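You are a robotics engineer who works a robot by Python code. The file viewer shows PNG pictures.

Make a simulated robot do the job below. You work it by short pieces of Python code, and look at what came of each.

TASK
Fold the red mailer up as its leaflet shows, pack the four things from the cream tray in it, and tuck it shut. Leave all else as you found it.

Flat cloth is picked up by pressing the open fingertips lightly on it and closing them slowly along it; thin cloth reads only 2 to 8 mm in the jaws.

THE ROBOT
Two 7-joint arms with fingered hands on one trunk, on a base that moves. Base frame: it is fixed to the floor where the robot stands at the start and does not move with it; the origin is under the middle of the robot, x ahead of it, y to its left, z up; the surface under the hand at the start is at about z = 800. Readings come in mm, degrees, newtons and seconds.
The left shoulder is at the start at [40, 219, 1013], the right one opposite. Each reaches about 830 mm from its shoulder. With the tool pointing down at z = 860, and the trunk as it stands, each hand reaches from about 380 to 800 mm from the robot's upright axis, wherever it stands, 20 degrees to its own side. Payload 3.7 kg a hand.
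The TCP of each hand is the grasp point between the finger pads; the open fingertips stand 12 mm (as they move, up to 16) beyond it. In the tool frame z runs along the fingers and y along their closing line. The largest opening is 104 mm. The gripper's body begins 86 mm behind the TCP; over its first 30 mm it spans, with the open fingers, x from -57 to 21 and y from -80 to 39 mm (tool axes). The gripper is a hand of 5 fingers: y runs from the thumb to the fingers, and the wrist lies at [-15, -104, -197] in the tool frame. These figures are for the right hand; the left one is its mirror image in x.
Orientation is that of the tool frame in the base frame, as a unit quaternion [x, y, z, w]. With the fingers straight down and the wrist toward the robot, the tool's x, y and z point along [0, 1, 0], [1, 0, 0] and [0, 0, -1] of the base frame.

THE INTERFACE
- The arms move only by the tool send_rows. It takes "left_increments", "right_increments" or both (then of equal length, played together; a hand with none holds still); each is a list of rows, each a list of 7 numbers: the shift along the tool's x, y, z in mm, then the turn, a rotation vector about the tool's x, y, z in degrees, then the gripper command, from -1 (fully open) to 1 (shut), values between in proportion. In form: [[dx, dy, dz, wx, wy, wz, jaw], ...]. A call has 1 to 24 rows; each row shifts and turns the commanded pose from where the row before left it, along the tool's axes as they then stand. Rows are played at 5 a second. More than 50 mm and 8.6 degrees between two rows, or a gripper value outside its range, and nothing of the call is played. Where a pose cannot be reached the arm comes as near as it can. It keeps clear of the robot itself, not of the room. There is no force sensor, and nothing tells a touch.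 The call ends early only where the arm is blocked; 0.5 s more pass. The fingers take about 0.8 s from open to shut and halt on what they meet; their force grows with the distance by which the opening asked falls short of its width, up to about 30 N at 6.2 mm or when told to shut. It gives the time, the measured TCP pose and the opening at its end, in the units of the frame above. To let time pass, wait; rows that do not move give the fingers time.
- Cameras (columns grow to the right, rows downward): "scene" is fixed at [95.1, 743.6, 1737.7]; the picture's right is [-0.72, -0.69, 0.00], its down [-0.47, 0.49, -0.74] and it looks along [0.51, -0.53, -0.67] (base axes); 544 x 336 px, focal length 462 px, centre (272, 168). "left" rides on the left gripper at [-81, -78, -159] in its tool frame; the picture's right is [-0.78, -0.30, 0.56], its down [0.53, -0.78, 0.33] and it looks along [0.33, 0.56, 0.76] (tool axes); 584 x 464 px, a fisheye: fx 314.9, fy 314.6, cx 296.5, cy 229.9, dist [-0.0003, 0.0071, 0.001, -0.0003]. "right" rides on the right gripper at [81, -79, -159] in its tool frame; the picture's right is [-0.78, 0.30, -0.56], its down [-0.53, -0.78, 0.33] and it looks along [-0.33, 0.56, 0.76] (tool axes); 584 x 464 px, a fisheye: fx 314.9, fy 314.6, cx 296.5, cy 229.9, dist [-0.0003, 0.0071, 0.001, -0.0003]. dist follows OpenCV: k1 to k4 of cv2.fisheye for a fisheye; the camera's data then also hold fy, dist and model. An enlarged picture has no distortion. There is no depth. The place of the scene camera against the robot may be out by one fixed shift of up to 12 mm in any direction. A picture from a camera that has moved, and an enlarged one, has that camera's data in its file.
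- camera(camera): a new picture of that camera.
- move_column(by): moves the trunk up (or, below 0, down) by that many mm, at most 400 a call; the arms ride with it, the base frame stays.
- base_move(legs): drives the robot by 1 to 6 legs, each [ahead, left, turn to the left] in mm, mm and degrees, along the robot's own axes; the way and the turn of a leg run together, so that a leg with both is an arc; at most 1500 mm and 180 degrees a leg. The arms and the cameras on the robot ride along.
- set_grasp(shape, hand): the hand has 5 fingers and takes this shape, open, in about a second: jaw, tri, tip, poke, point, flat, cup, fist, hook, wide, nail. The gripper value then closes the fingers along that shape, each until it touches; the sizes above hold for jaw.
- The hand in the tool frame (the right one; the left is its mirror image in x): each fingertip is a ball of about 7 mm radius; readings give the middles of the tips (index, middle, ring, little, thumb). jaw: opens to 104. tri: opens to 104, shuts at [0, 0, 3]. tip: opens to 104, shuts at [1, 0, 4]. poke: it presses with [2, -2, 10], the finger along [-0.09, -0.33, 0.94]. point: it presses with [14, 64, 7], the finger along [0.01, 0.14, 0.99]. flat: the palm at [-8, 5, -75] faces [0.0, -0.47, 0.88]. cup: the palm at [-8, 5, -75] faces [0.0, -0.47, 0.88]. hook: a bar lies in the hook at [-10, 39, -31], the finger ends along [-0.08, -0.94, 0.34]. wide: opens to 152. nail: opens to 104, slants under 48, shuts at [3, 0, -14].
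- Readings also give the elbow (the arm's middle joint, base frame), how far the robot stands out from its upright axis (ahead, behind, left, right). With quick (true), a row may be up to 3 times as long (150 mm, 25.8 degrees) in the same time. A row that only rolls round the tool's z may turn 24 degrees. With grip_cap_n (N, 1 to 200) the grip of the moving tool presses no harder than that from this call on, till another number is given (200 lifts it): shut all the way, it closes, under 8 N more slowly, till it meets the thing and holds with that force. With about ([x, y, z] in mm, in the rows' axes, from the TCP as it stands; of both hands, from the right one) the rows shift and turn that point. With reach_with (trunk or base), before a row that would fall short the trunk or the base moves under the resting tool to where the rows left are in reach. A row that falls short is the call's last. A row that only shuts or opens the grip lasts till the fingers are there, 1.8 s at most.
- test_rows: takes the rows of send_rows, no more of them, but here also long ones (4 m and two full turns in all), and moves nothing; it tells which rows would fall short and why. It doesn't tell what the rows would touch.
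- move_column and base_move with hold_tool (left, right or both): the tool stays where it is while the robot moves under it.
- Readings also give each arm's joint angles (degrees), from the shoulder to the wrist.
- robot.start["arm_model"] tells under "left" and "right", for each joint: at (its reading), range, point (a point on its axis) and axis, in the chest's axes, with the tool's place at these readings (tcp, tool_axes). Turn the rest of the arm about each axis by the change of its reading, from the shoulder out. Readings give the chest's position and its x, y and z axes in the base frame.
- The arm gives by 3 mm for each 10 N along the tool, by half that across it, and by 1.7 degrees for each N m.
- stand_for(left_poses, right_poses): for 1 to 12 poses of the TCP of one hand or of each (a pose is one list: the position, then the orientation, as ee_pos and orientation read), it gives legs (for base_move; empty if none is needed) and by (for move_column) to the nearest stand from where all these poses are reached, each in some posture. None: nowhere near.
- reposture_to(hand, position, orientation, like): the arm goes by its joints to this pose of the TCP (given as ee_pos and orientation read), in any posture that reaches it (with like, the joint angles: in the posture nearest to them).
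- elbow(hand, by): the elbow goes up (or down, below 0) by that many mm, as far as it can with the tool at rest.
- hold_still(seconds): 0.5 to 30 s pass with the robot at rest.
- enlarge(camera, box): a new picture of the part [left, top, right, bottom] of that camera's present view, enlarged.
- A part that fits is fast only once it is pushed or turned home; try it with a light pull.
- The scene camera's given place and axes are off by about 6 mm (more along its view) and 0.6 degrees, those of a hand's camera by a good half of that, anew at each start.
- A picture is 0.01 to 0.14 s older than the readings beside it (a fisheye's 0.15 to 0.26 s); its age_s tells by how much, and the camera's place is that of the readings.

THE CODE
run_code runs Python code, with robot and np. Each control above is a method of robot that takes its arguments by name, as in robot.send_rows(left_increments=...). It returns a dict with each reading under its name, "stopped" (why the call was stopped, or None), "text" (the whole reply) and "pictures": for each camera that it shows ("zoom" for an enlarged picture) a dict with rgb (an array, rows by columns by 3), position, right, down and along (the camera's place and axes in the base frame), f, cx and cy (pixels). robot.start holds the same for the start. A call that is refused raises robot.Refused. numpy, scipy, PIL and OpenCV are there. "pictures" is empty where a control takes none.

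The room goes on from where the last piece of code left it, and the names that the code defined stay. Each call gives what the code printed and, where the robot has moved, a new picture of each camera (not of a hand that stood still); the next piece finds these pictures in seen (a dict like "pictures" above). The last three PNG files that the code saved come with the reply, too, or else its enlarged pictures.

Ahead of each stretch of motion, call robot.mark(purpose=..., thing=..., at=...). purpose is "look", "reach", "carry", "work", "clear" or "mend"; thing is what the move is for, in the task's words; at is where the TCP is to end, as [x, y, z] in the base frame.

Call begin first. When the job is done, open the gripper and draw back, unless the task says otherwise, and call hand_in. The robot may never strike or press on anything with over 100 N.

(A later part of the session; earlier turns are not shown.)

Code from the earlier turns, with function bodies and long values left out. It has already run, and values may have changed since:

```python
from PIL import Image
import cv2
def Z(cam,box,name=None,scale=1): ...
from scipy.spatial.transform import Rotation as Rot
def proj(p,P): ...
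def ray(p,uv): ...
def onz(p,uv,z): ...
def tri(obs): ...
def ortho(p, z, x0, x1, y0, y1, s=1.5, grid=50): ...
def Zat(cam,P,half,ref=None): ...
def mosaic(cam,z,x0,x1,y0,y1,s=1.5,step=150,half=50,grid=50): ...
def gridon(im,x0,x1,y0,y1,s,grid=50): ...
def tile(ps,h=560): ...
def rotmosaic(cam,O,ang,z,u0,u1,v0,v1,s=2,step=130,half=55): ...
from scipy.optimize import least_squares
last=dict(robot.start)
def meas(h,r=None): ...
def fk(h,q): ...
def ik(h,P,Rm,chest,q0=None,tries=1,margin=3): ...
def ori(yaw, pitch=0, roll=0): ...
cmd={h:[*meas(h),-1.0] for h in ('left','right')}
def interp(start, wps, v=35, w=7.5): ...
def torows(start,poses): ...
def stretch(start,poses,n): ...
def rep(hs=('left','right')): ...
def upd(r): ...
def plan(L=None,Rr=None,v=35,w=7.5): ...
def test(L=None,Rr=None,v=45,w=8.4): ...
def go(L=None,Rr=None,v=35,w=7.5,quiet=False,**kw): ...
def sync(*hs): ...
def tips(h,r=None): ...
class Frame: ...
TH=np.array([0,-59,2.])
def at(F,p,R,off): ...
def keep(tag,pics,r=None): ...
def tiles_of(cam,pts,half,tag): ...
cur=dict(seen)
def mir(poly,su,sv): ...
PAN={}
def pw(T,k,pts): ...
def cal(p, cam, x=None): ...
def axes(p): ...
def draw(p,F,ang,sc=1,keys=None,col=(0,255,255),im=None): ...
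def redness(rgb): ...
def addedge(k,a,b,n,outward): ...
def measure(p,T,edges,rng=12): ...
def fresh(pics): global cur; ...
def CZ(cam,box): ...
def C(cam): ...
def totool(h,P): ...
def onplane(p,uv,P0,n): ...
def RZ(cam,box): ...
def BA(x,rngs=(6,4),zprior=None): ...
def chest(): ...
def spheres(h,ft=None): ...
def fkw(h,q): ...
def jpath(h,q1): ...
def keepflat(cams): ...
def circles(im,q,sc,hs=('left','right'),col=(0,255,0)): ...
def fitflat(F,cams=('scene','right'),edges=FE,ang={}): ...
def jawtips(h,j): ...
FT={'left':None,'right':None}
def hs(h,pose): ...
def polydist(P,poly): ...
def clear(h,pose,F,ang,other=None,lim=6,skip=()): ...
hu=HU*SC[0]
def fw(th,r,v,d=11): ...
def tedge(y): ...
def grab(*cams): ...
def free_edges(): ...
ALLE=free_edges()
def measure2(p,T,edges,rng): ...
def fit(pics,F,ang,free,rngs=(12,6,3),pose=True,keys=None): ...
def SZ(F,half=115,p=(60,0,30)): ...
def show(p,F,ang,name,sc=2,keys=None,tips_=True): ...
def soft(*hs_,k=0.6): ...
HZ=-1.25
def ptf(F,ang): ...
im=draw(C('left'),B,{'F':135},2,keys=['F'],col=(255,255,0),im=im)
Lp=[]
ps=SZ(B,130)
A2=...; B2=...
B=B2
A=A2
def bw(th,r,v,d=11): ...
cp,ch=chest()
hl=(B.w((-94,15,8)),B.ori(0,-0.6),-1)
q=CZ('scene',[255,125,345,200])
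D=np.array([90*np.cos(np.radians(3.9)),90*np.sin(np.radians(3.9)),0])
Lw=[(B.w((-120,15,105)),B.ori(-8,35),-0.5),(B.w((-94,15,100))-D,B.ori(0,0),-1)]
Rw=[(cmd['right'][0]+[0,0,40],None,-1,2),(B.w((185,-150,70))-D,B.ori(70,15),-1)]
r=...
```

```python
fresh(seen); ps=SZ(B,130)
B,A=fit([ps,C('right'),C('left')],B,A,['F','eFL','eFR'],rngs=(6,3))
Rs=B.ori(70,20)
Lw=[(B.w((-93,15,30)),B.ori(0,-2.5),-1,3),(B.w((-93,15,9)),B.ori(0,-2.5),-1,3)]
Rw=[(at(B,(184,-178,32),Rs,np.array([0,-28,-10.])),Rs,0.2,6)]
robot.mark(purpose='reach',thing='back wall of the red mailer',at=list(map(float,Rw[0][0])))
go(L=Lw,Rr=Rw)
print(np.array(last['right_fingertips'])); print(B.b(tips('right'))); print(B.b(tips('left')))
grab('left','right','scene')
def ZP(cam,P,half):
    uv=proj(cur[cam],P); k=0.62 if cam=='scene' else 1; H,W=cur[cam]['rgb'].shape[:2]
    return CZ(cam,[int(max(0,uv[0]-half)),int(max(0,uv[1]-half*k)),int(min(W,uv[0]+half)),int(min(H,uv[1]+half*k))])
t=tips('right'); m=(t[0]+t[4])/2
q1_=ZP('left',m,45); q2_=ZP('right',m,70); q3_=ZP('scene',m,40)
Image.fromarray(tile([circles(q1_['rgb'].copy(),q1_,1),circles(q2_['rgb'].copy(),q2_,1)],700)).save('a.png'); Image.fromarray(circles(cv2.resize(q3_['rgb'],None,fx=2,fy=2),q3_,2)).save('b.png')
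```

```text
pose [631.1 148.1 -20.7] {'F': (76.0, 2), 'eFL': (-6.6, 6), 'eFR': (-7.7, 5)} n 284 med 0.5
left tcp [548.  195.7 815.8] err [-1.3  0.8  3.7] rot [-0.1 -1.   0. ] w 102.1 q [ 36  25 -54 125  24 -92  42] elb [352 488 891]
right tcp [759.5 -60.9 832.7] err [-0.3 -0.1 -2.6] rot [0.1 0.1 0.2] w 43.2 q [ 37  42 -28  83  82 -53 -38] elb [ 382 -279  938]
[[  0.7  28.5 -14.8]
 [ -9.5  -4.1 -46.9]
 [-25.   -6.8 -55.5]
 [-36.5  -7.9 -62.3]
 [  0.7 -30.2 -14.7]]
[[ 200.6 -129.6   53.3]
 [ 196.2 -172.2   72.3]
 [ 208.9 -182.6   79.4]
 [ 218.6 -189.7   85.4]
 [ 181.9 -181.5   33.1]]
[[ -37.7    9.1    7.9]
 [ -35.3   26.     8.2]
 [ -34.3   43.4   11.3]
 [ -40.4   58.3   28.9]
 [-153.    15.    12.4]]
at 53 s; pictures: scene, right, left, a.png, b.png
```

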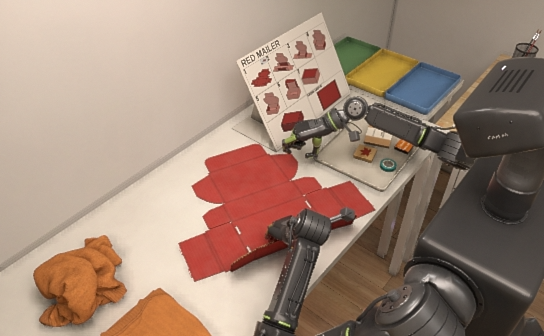

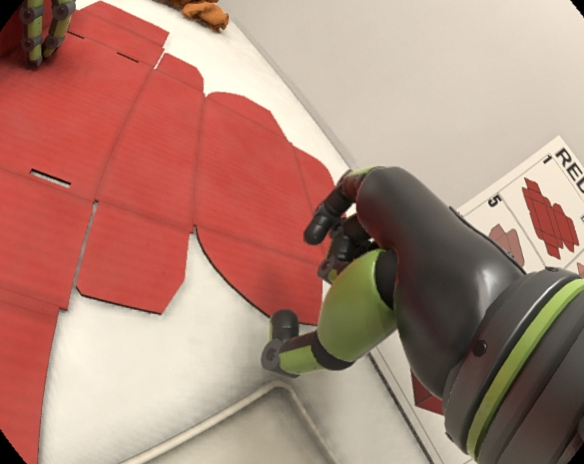

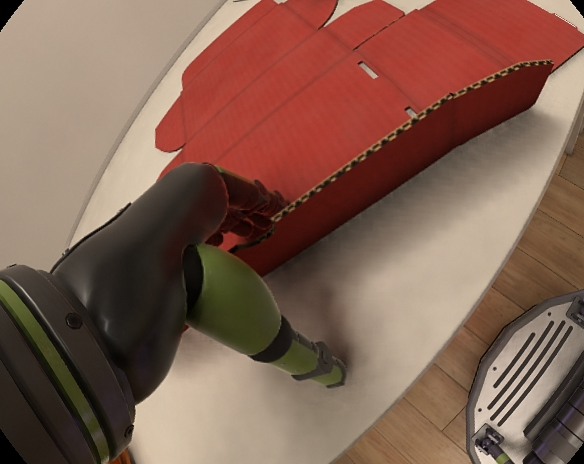

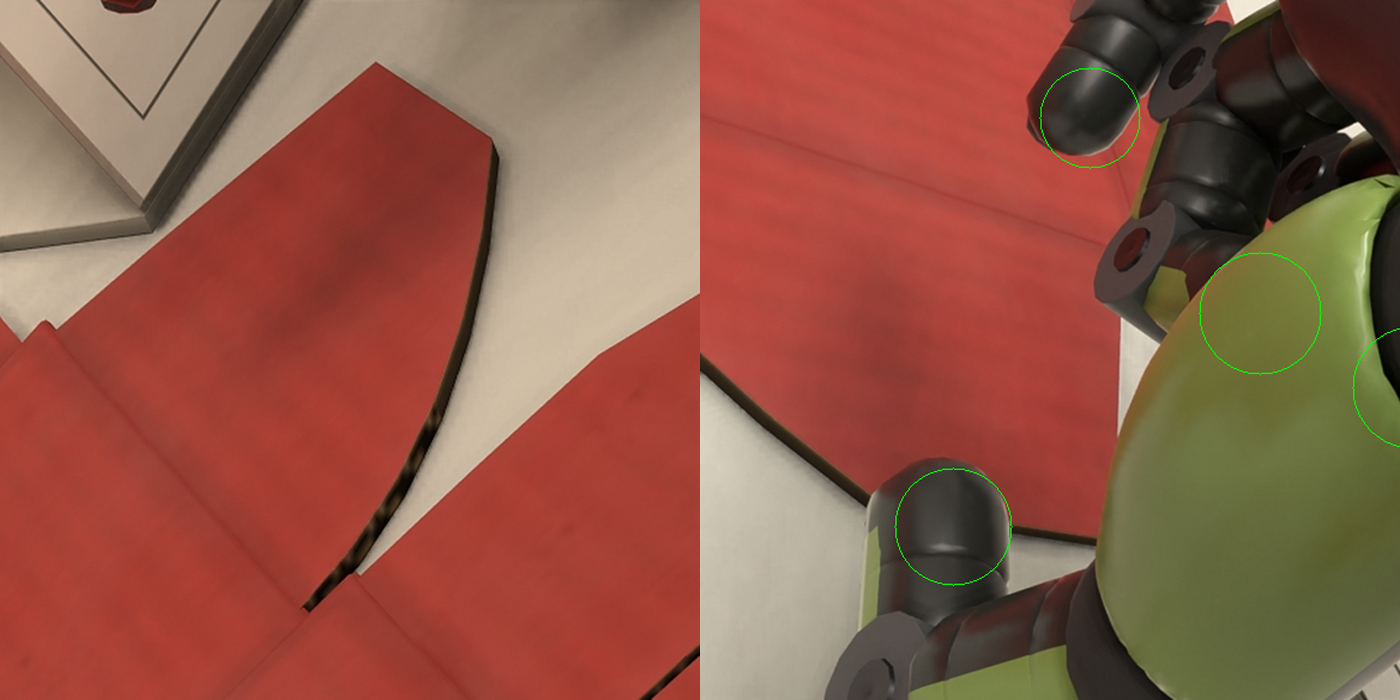

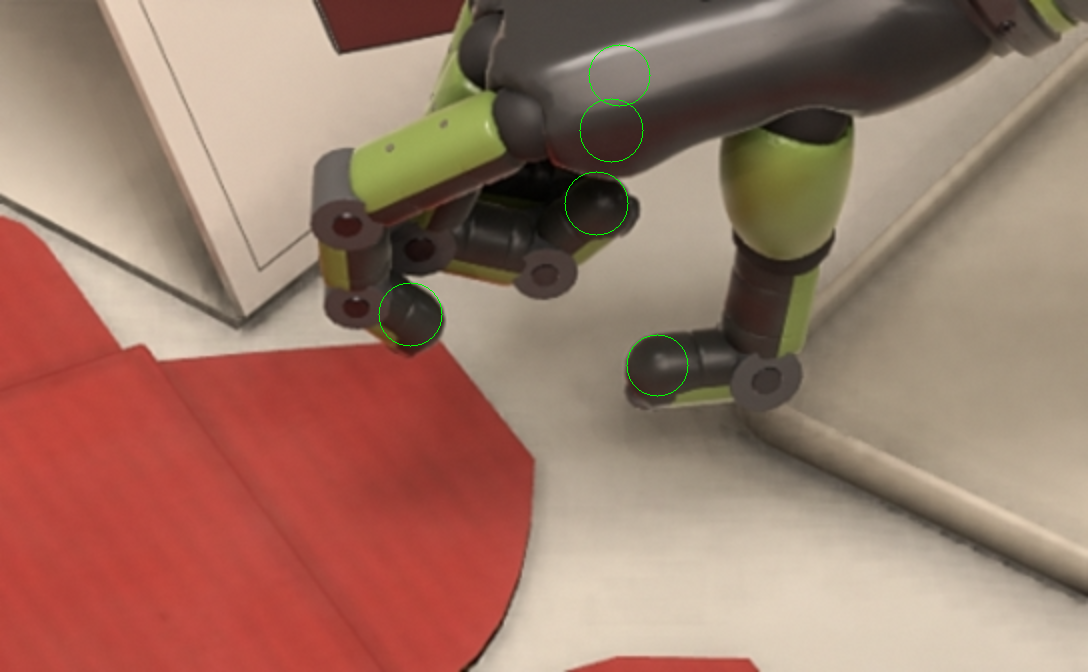

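```python
pr,Rr_=meas('right'); nx=Rr_.apply([1,0,0])
t=tips('right'); q4=ZP('scene',t[4],22); Image.fromarray(circles(cv2.resize(q4['rgb'],None,fx=2,fy=2,interpolation=cv2.INTER_CUBIC),q4,2)).save('a.png')
for nm,uv,xx in [('th ball',(657,365),0.7),('th IP',(766,379),10.5),('th nail',(628,396),1),('th nail back',(655,408),4),('th MCP',(785,245),0),('idx ball',(411,316),0.7),('idx DIP',(356,307),8.5),('idx nail',(410,355),0.7)]:
    print(nm,totool('right',onplane(q3_,np.array(uv)/2,pr+nx*xx,nx)))
k=584/700
for nm,uv,xx in [('th ball',(940-700,525),0.7),('th IP',(875-700,685),10.5)]:
    print(nm,totool('right',onplane(q2_,np.array(uv)*k,pr+nx*xx,nx)))
print(totool('right',tri([(q3_,np.array((766,379))/2),(q2_,np.array((175,685))*k)])[0]),totool('right',tri([(q3_,np.array((657,365))/2),(q2_,np.array((240,527))*k)])[0]))
q5=ZP('right',t[4],45); Image.fromarray(q5['rgb']).resize((900,900)).save('b.png')
```

```text
th ball [  0.7 -30.1 -14.8]
th IP [ 10.5 -50.4 -24.6]
th nail [  1.  -27.2  -5.1]
th nail back [  4.  -32.9  -5.6]
th MCP [  0.  -44.5 -53.2]
idx ball [  0.7  28.2 -14.3]
idx DIP [  8.5  44.1 -19.6]
idx nail [ 0.7 24.3 -3.9]
th ball [  0.7 -29.7 -11.6]
th IP [ 10.5 -52.3 -27.9]
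[  8.2 -51.4 -23. ] [  1.4 -30.4 -14.6]
at 53 s; pictures: a.png, b.png
```

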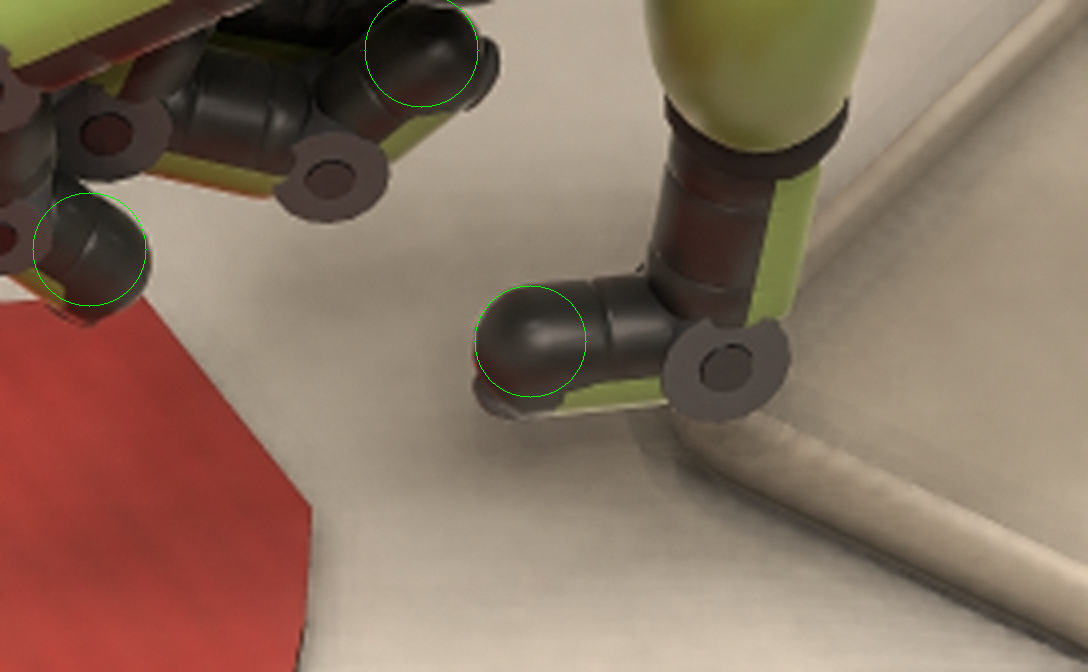

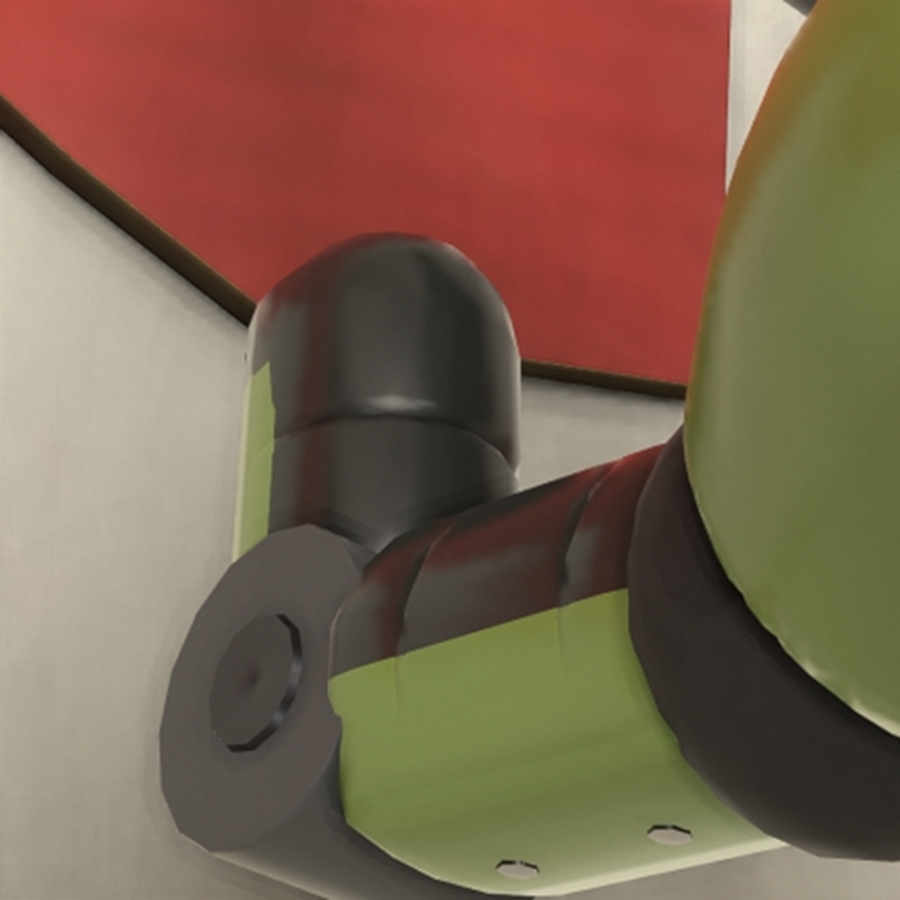

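```python
soft('right',k=0.7)
NT=np.array([0.7,-27,-5.3]); Rs=B.ori(64,11); nn_=np.array([np.cos(np.radians(64)),np.sin(np.radians(64)),0]); E0=np.array([190,-157,0.])
def npose(s,h,R=None,j=0.2): 
    R=R or Rs; return (at(B,E0+nn_*s+[0,0,h],R,NT),R,j)
robot.mark(purpose='work',thing='back wall of the red mailer',at=list(map(float,npose(4,-3.5)[0])))
go(Rr=[npose(-10,6)+(2,),npose(-9,-3.5)+(2,),npose(5,-3.5)+(3,)])
print(np.array(last['right_fingertips'])); p_,R_=meas('right'); print(B.b(p_+R_.apply(NT)))
grab('left','right','scene')
t=tips('right'); q4=ZP('scene',t[4],22); Image.fromarray(cv2.resize(q4['rgb'],None,fx=2,fy=2,interpolation=cv2.INTER_CUBIC)).save('a.png')
q5=ZP('right',t[4],45); q6=ZP('left',t[4],25); Image.fromarray(tile([q5,q6],600)).save('b.png')
B2,A2=fit([SZ(B,130),C('right'),C('left')],B,A,['dR'],rngs=(6,3))
```

```text
right tcp [779.6 -44.3 799.8] err [ 2.  -0.3  0.3] rot [ 0.  -0.3 -0.2] w 41.7 q [ 42  37 -35  78  68 -54 -24] elb [ 411 -250  942]
[[  0.8  28.3 -12.8]
 [ -9.5  -4.1 -46.9]
 [-24.5  -6.6 -54.7]
 [-35.6  -8.5 -61.3]
 [  0.6 -29.3 -15.1]]
[ 194.1 -152.    -3.3]
pose [633.3 148.2 -19.4] {'dR': (-0.0, 0)} n 176 med 0.33
at 55 s; pictures: scene, right, a.png, b.png
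```

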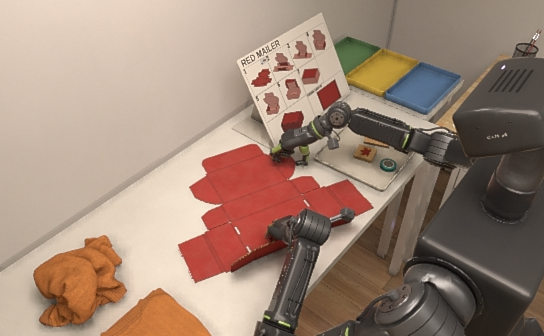

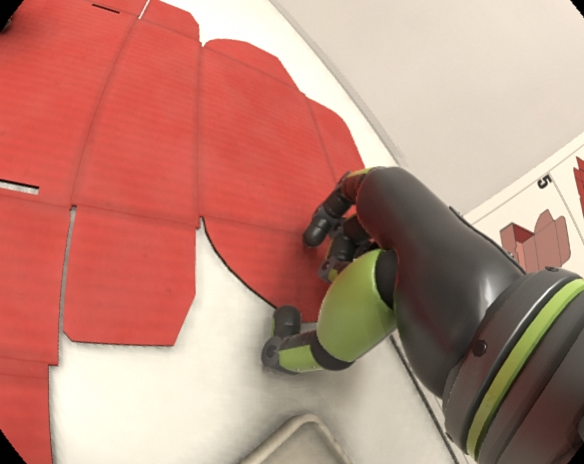

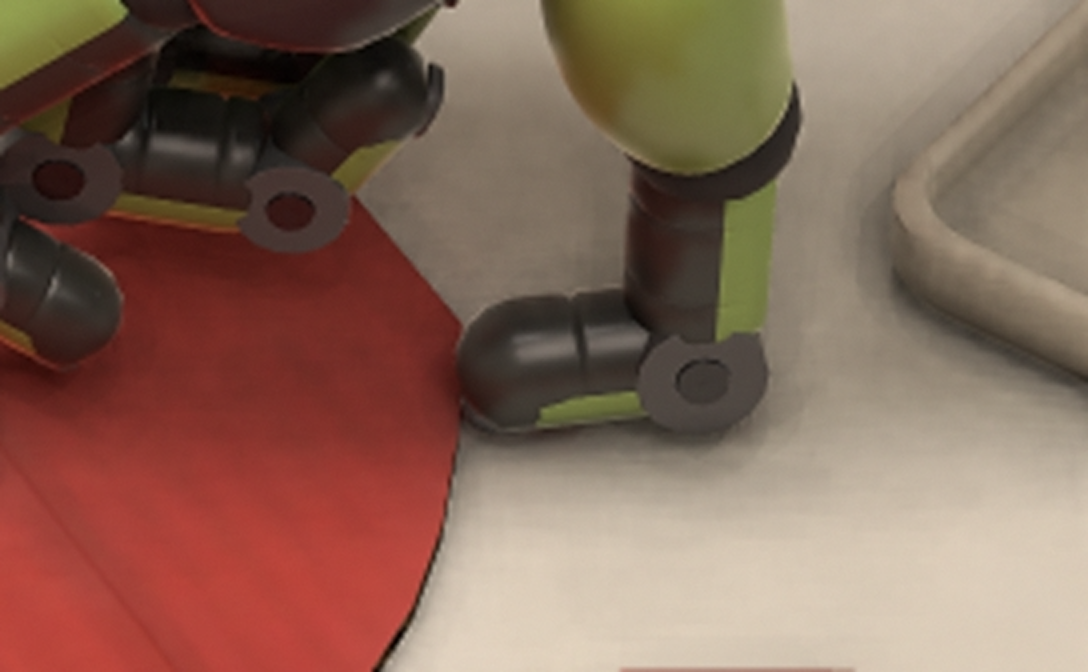

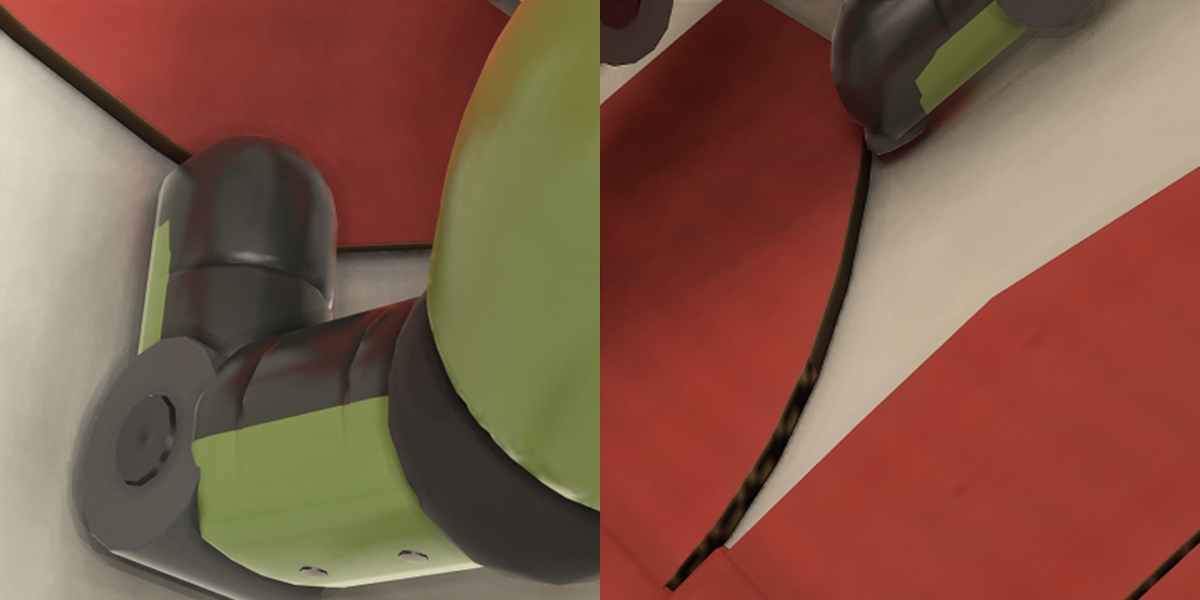

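```python
B=B2
p_=cmd['right'][0]+cmd['right'][1].apply(NT); n0=B.b(p_); print(n0)
Rs=cmd['right'][1]; L_=abs(n0[1])-99.5
def arcp(q,ex,h0=-6.0):
    t=np.radians(q); return (at(B,(n0[0]+0.45*ex,-99.5-L_*np.cos(t)+ex,h0+L_*np.sin(t)),Rs,NT),Rs,0.2)
go(Rr=[arcp(0,0)+(1,),arcp(0,2.5)+(2,),arcp(5,3.5)+(1,),arcp(12,4.5)+(1,),arcp(20,5)+(1,)])
print(np.array(last['right_fingertips'])); p_,R_=meas('right'); print(B.b(p_+R_.apply(NT)))
grab('left','right','scene')
t=tips('right'); q4=ZP('scene',t[4],35); Image.fromarray(cv2.resize(q4['rgb'],None,fx=2,fy=2,interpolation=cv2.INTER_CUBIC)).save('a.png')
q5=ZP('right',t[4],70); q6=ZP('left',t[4],50); Image.fromarray(tile([q5,q6],600)).save('b.png')
B2,A2=fit([SZ(B,130),C('right'),C('left')],B,A,['dR'],rngs=(6,3))
```

```text
[ 186.8 -157.4   -3.5]
right tcp [784.8 -35.7 818.5] err [2.2 1.1 1.7] rot [ 0.  -0.3 -0.2] w 41.6 q [ 45  36 -36  78  67 -56 -23] elb [ 422 -248  949]
[[  0.8  28.3 -12.8]
 [ -9.5  -4.1 -46.9]
 [-24.5  -6.6 -54.7]
 [-35.6  -8.5 -61.3]
 [  1.  -27.4 -15.1]]
[ 190.8 -147.1   15.4]
pose [633.6 149.2 -18.6] {'dR': (0.4, 8)} n 186 med 0.56
at 57 s; pictures: scene, right, a.png, b.png
```

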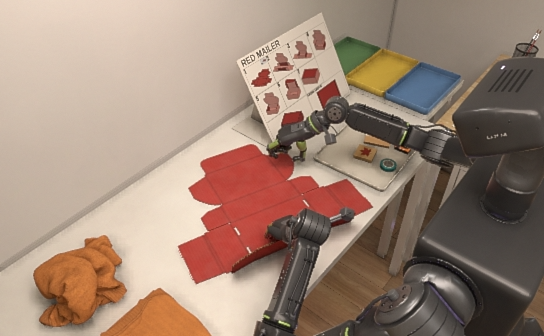

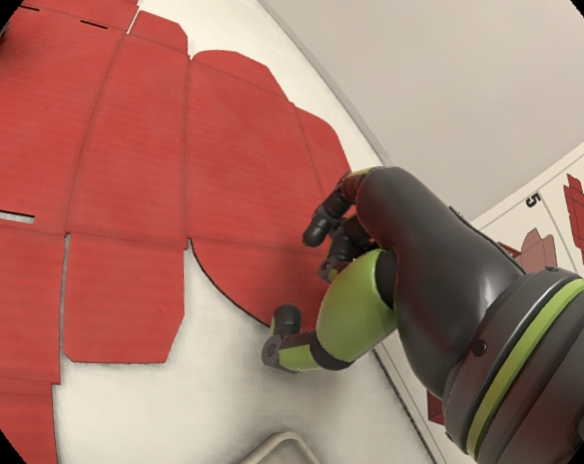

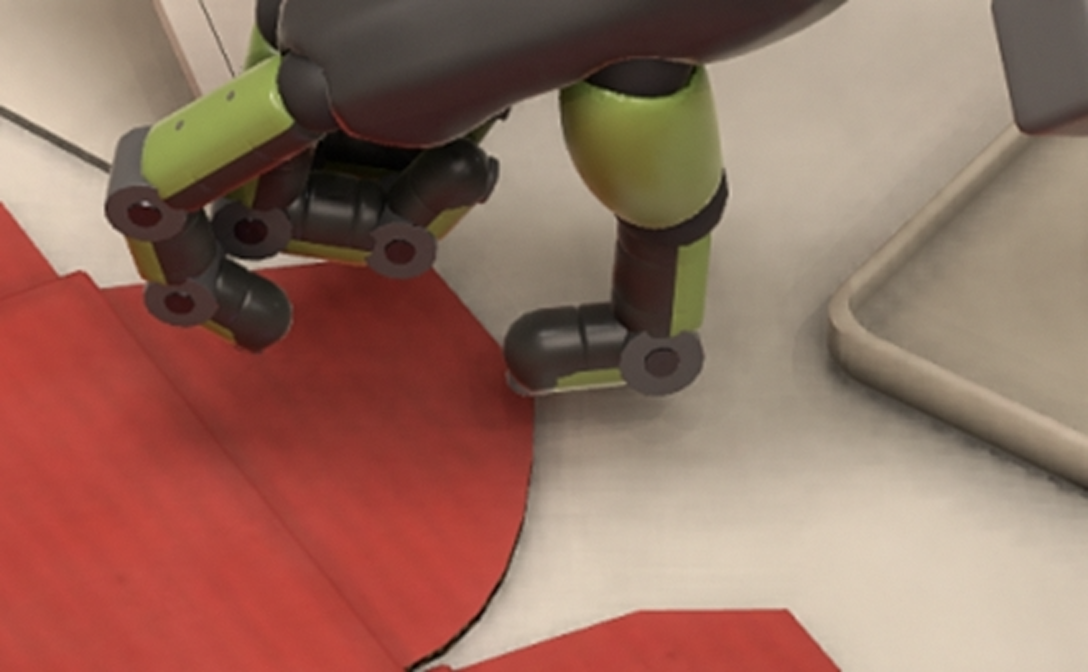

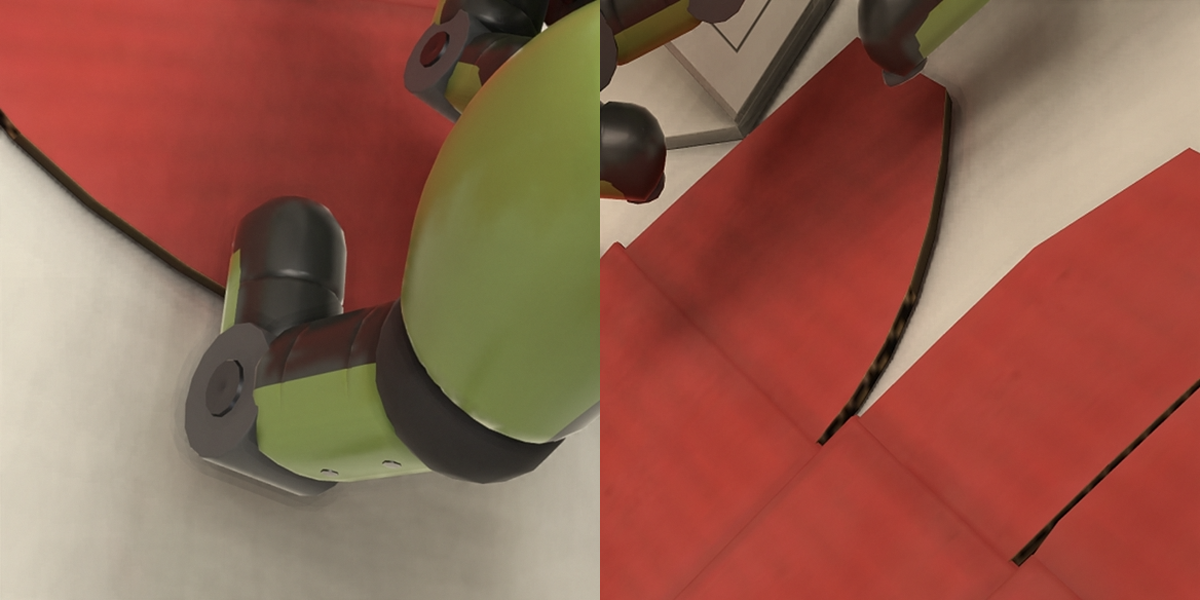

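```python
B=B2
t=tips('right'); qa=ZP('left',t[4],18); qb=ZP('scene',t[4],14); qc=ZP('left',t[0],18)
print(qa['rgb'].shape,qb['rgb'].shape)
ims=[]
for q in (qa,qc,qb):
    im=circles(q['rgb'].copy(),q,1); p_,R_=meas('right')
    for nt in (NT,(0.7,24.3,-3)): cv2.drawMarker(im,tuple(int(x) for x in proj(q,p_+R_.apply(nt))),(255,255,0),cv2.MARKER_CROSS,15,1)
    ims.append(im)
Image.fromarray(np.hstack(ims[:2]) if ims[0].shape==ims[1].shape else tile(ims[:2])).save('a.png'); Image.fromarray(ims[2]).resize((1088,672)).save('b.png')
print(B.b(qa['position']))
```

```text
(584, 584, 3) (336, 544, 3)
[-171.3  -58.2  168.5]
at 57 s; pictures: a.png, b.png
```

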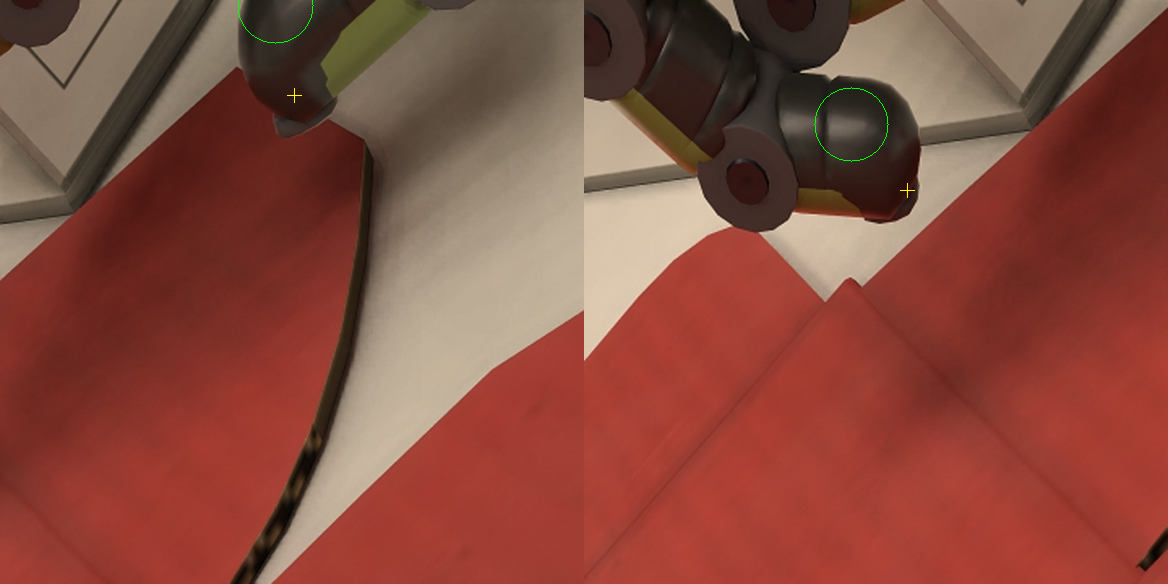

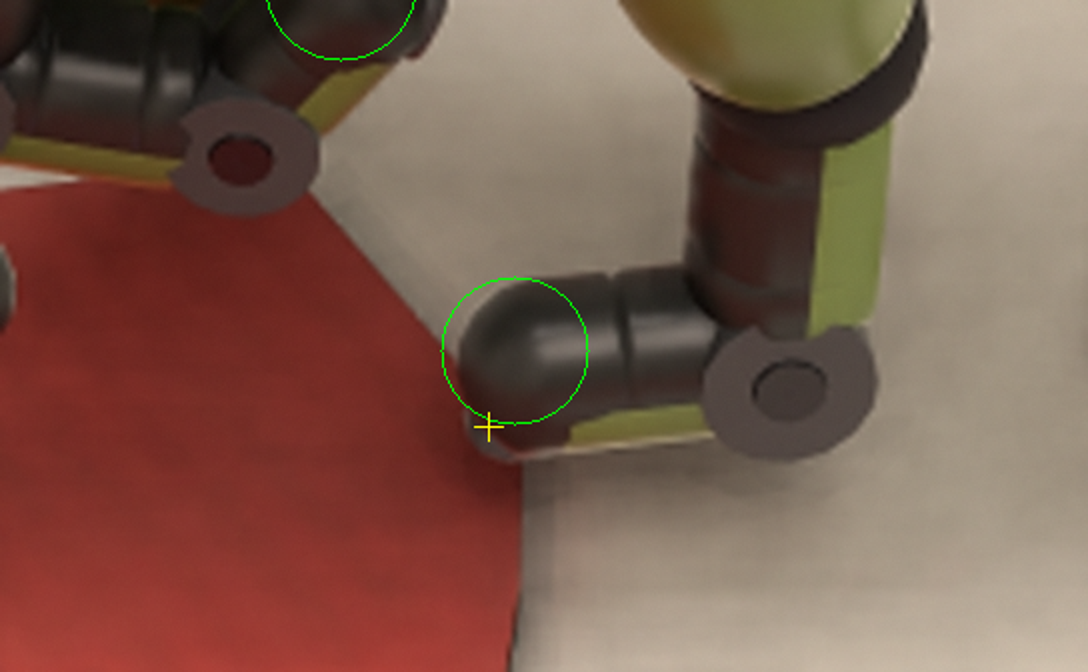

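```python
soft('right',k=0.7)
BN=Frame(590,195,B.o[2],-17)
Rf=BN.ori(92,15); FTIP=np.array([-5,106,-19.])
Pf=at(BN,(175,-190,75),Rf,FTIP)
pin=(B.w((-79.5,15,37)),B.ori(0,15))
Lw=[(B.w((-90,15,26)),B.ori(0,4),-1,2),(pin[0],pin[1],-0.4,3)]
Rw=[(cmd['right'][0]+[-10,-10,35],None,0.2,1),(Pf,Rf,0.2)]
r=test(L=Lw,Rr=Rw)
print(Pf)
if 'every row' in r['text']:
    robot.mark(purpose='mend',thing='back wall of the red mailer',at=list(map(float,Pf)))
    go(L=Lw,Rr=Rw)
    r=upd(robot.set_grasp(shape='flat',hand='right')); cmd['right'][2]=-1.0
    print(np.array(last['right_fingertips']),last['right_grip_width'])
    grab('left','right','scene')
    t=tips('right'); q=ZP('scene',meas('right')[0],50); Image.fromarray(circles(cv2.resize(q['rgb'],None,fx=2,fy=2,interpolation=cv2.INTER_CUBIC),q,2)).save('a.png')
```

```text
every row is in reach
left fingertips at the last pose, as now bent (base frame): [[614.0, 166.0, 852.0], [622.0, 182.0, 851.0], [627.0, 198.0, 855.0], [622.0, 215.0, 870.0], [510.0, 208.0, 822.0]]
right fingertips at the last pose, as now bent (base frame): [[676.0, -107.0, 852.0], [676.0, -148.0, 877.0], [690.0, -157.0, 884.0], [700.0, -162.0, 889.0], [662.0, -160.0, 840.0]]
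[ 671.7 -130.7  832.3]
left tcp [563.3 187.7 839.9] err [ 0.3 -1.1 -0.2] rot [-0.1 -0.2 -0.1] w 70.3 q [ 31  29 -56 132   7 -82  46] elb [328 501 880]
right tcp [ 672.  -131.6  833.8] err [ 0.3 -0.9  1.5] rot [-0.2 -0.1 -0.2] w 41.7 q [ 34  51 -23  80 103 -76 -67] elb [ 360 -316  962]
[[  9.3  92.6 -19.5]
 [-11.5 102.1 -15.7]
 [-31.6  91.4 -16.7]
 [-56.2  65.3 -26.3]
 [ 47.5  50.9 -45. ]] 95.9
at 60 s; pictures: scene, right, left, a.png
```

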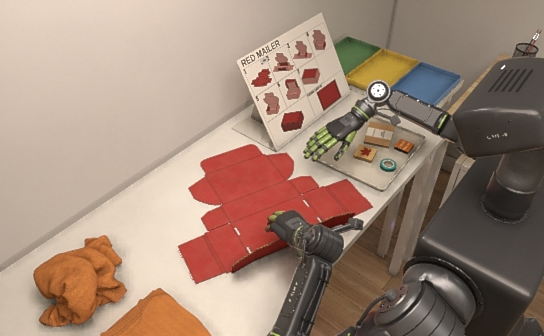

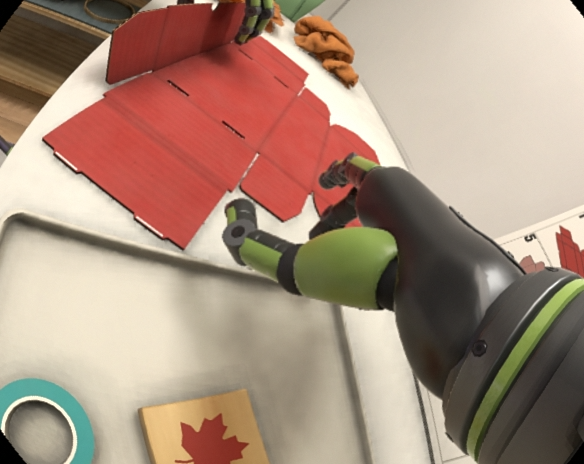

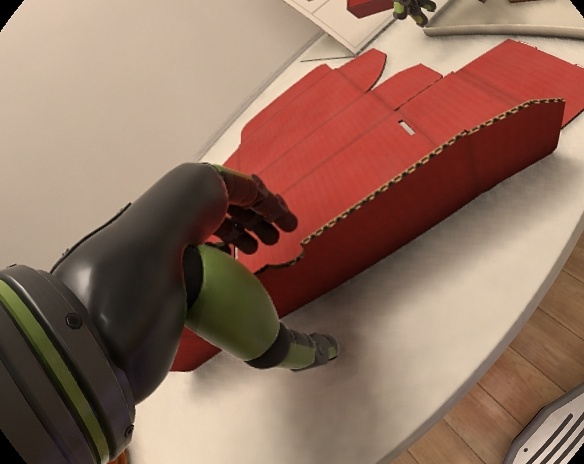

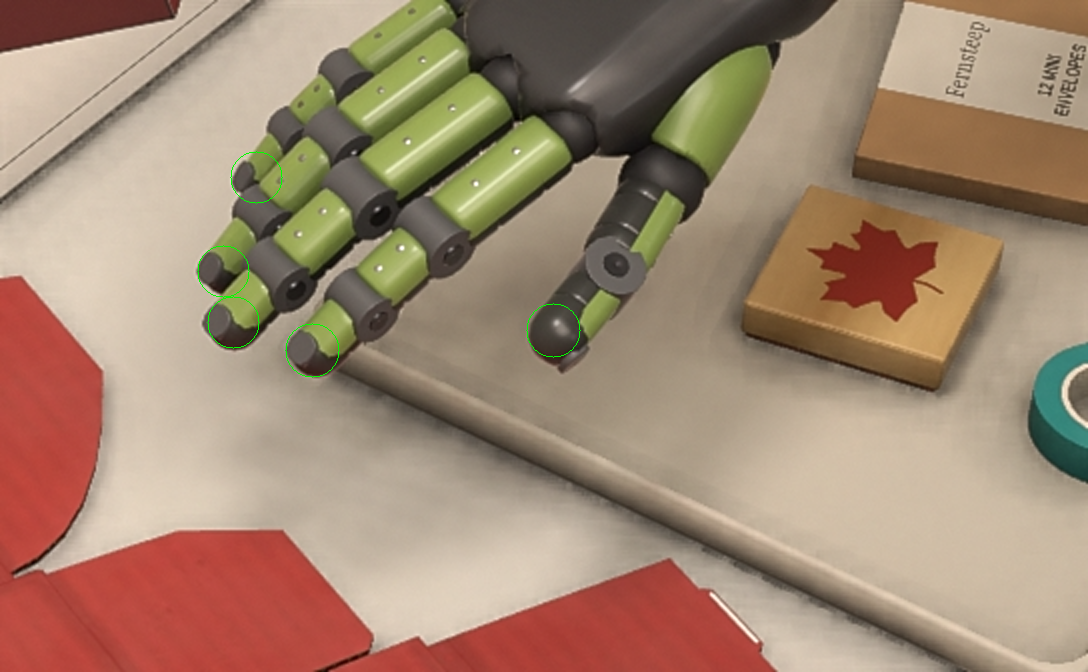

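```python
FLAT=np.array(last['right_fingertips']); FT['right']=lambda j:FLAT
soft('left','right',k=0.6)
robot.mark(purpose='carry',thing='red mailer',at=list(map(float,BN.w((-79.5,15,47)))))
go(L=[(None,None,1.0,1)],grip_cap_n=20)
print(np.array(last['left_fingertips']))
def moved(pose,F0,F1,tilt=0,piv=(0,110,-2.5),axis='x'):
    # pose riding with the box from frame F0 to F1, tilted about an axis through piv
    Rt=Rot.from_euler(axis,tilt,degrees=True); piv=np.array(piv,float)
    p=piv+Rt.apply(F0.b(pose[0])-piv); return (F1.w(p),F1.R*Rt*F0.R.inv()*pose[1],pose[2])
PIN=list(cmd['left']); BP=B
Fm=Frame(*(B.o*0.5+BN.o*0.5),(B.yaw+BN.yaw)/2)
go(L=[moved(PIN,BP,Fm,-3)+(3,),moved(PIN,BP,BN,-6)+(3,)])
grab('left','right','scene')
def tilted(F,tilt,piv=(0,110,-2.5),axis='x'):
    Rt=Rot.from_euler(axis,tilt,degrees=True); piv=np.array(piv,float); G=Frame(*F.w(piv-Rt.apply(piv)),F.yaw); G.R=F.R*Rt; return G
G=tilted(BN,-6); AT=dict(A,oL=6)
show(SZ(BN,130),G,AT,'a.png'); show(C('right'),G,AT,'b.png')
```

```text
left tcp [564.1 188.1 839.7] err [ 1.  -0.1 -0.3] rot [-0.1 -0.2 -0.1] w 3.2 q [ 31  29 -56 132   7 -82  46] elb [328 500 880]
[[ -5.5  -0.6   3. ]
 [ 10.1   0.2   2.7]
 [ 27.5  -0.4   1.8]
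 [ 43.3  39.5 -12. ]
 [ -1.2 -13.    0.8]]
left tcp [519.9 236.9 848.3] err [ 0.1  0.5 -1.4] rot [ 0.3 -0.1  0.1] w 1.6 q [ 23  42 -49 143  13 -77  52] elb [275 564 900]
at 65 s; pictures: scene, left, a.png, b.png
```

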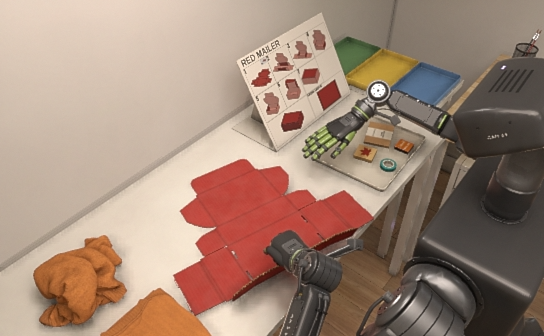

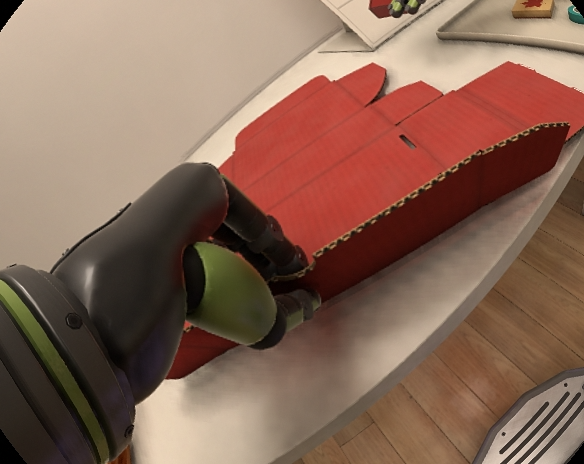

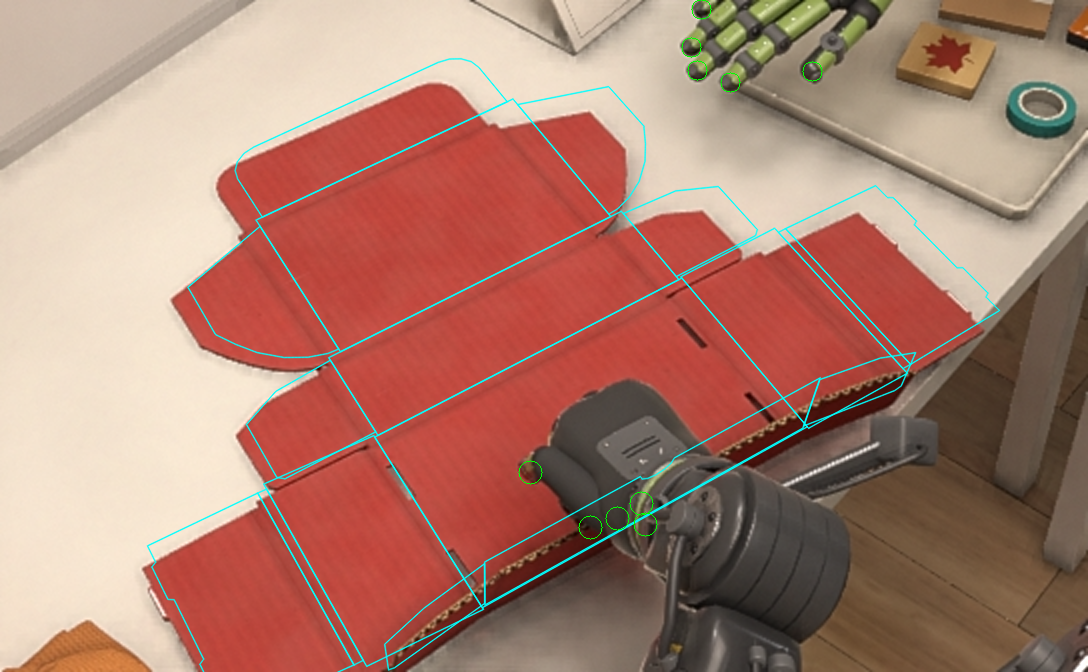

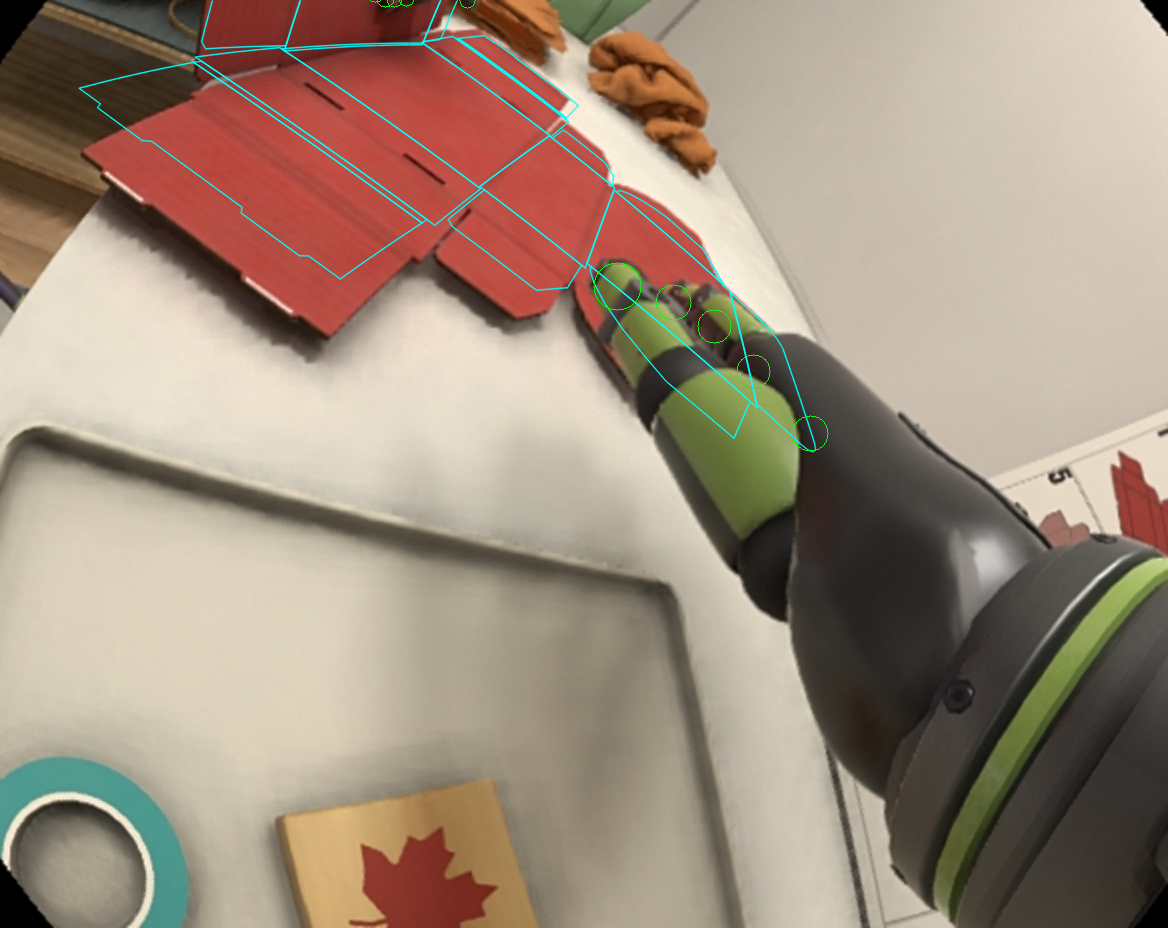

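```python
def F6(y):
    G=Frame(y[0],y[1],y[2],y[3]); G.R=Rot.from_euler('ZYX',[y[3],y[4],y[5]],degrees=True); G.y=np.array(y); return G
def fit6(pics,y6,ang,free,rngs=(20,12,6,3),keys=None,wa=0.05):
    y=np.r_[y6,[ang.get(k,0) for k in free]].astype(float); y0=y.copy()
    E=[e for e in ALLE if keys is None or e[0] in keys]
    def un(y): 
        a=dict(ang); a.update({k:float(v) for k,v in zip(free,y[6:])}); return F6(y[:6]),a
    for rng in rngs:
        T=ptf(*un(y)); OB=[]
        for p in pics:
            ob=measure2(p,T,E,rng)
            for k in set(o[0] for o in ob):
                oo=[o for o in ob if o[0]==k]; OB.append((p,k)+tuple(np.array([o[i] for o in oo]) for i in(1,2,3,4)))
        def res(y):
            T=ptf(*un(y)); return np.concatenate([((proj(p,pw(T,k,a))-q)*nn).sum(1)*s for p,k,a,q,nn,s in OB]+[(y-y0)[:6]*0.05,(y-y0)[6:]*wa*(1 if rng<8 else 10)])
        s=least_squares(res,y,loss='cauchy',f_scale=max(1,rng/4)); y=s.x
    F2,a2=un(y); cnt={k:sum(len(o[2]) for o in OB if o[1]==k) for k in PAN}
    print('pose',np.round(y[:6],1),{k:(round(a2[k],1),cnt[k]) for k in free},'n',len(s.fun),'med',np.median(abs(s.fun)).round(2))
    return F2,a2
ps=SZ(BN,130)
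G,AT=fit6([ps,C('right'),C('left')],[585,197,809,-14,0,-3],dict(A,oL=3),['F','oL','oR','B','lid','dR','dL'])
show(ps,G,AT,'a.png'); show(C('right'),G,AT,'b.png')
T=ptf(G,AT); print(pw(T,'dR',[(200,-163),(247,-163),(160,-136)]),pw(T,'iR',[(60,-260),(-60,-260)]),pw(T,'floor',[(70,111),(-70,111),(70,-111),(-70,-111)]))
```

```text
pose [588.9 201.7 809.  -15.1   1.2  -1.6] {'F': (70.2, 0), 'oL': (12.3, 14), 'oR': (-0.3, 3), 'B': (-0.4, 1), 'lid': (1.2, 4), 'dR': (1.8, 24), 'dL': (-0.8, 29)} n 219 med 0.39
[[738.   -5.  811.8]
 [782.8 -17.  811.5]
 [706.7  31.  810.4]] [[579.5 -61.7 814.2]
 [465.1 -30.9 816.6]] [[684.1 289.6 804.6]
 [550.5 325.6 807.4]
 [627.2  77.9 810.6]
 [493.7 113.8 813.4]]
at 65 s; pictures: a.png, b.png
```

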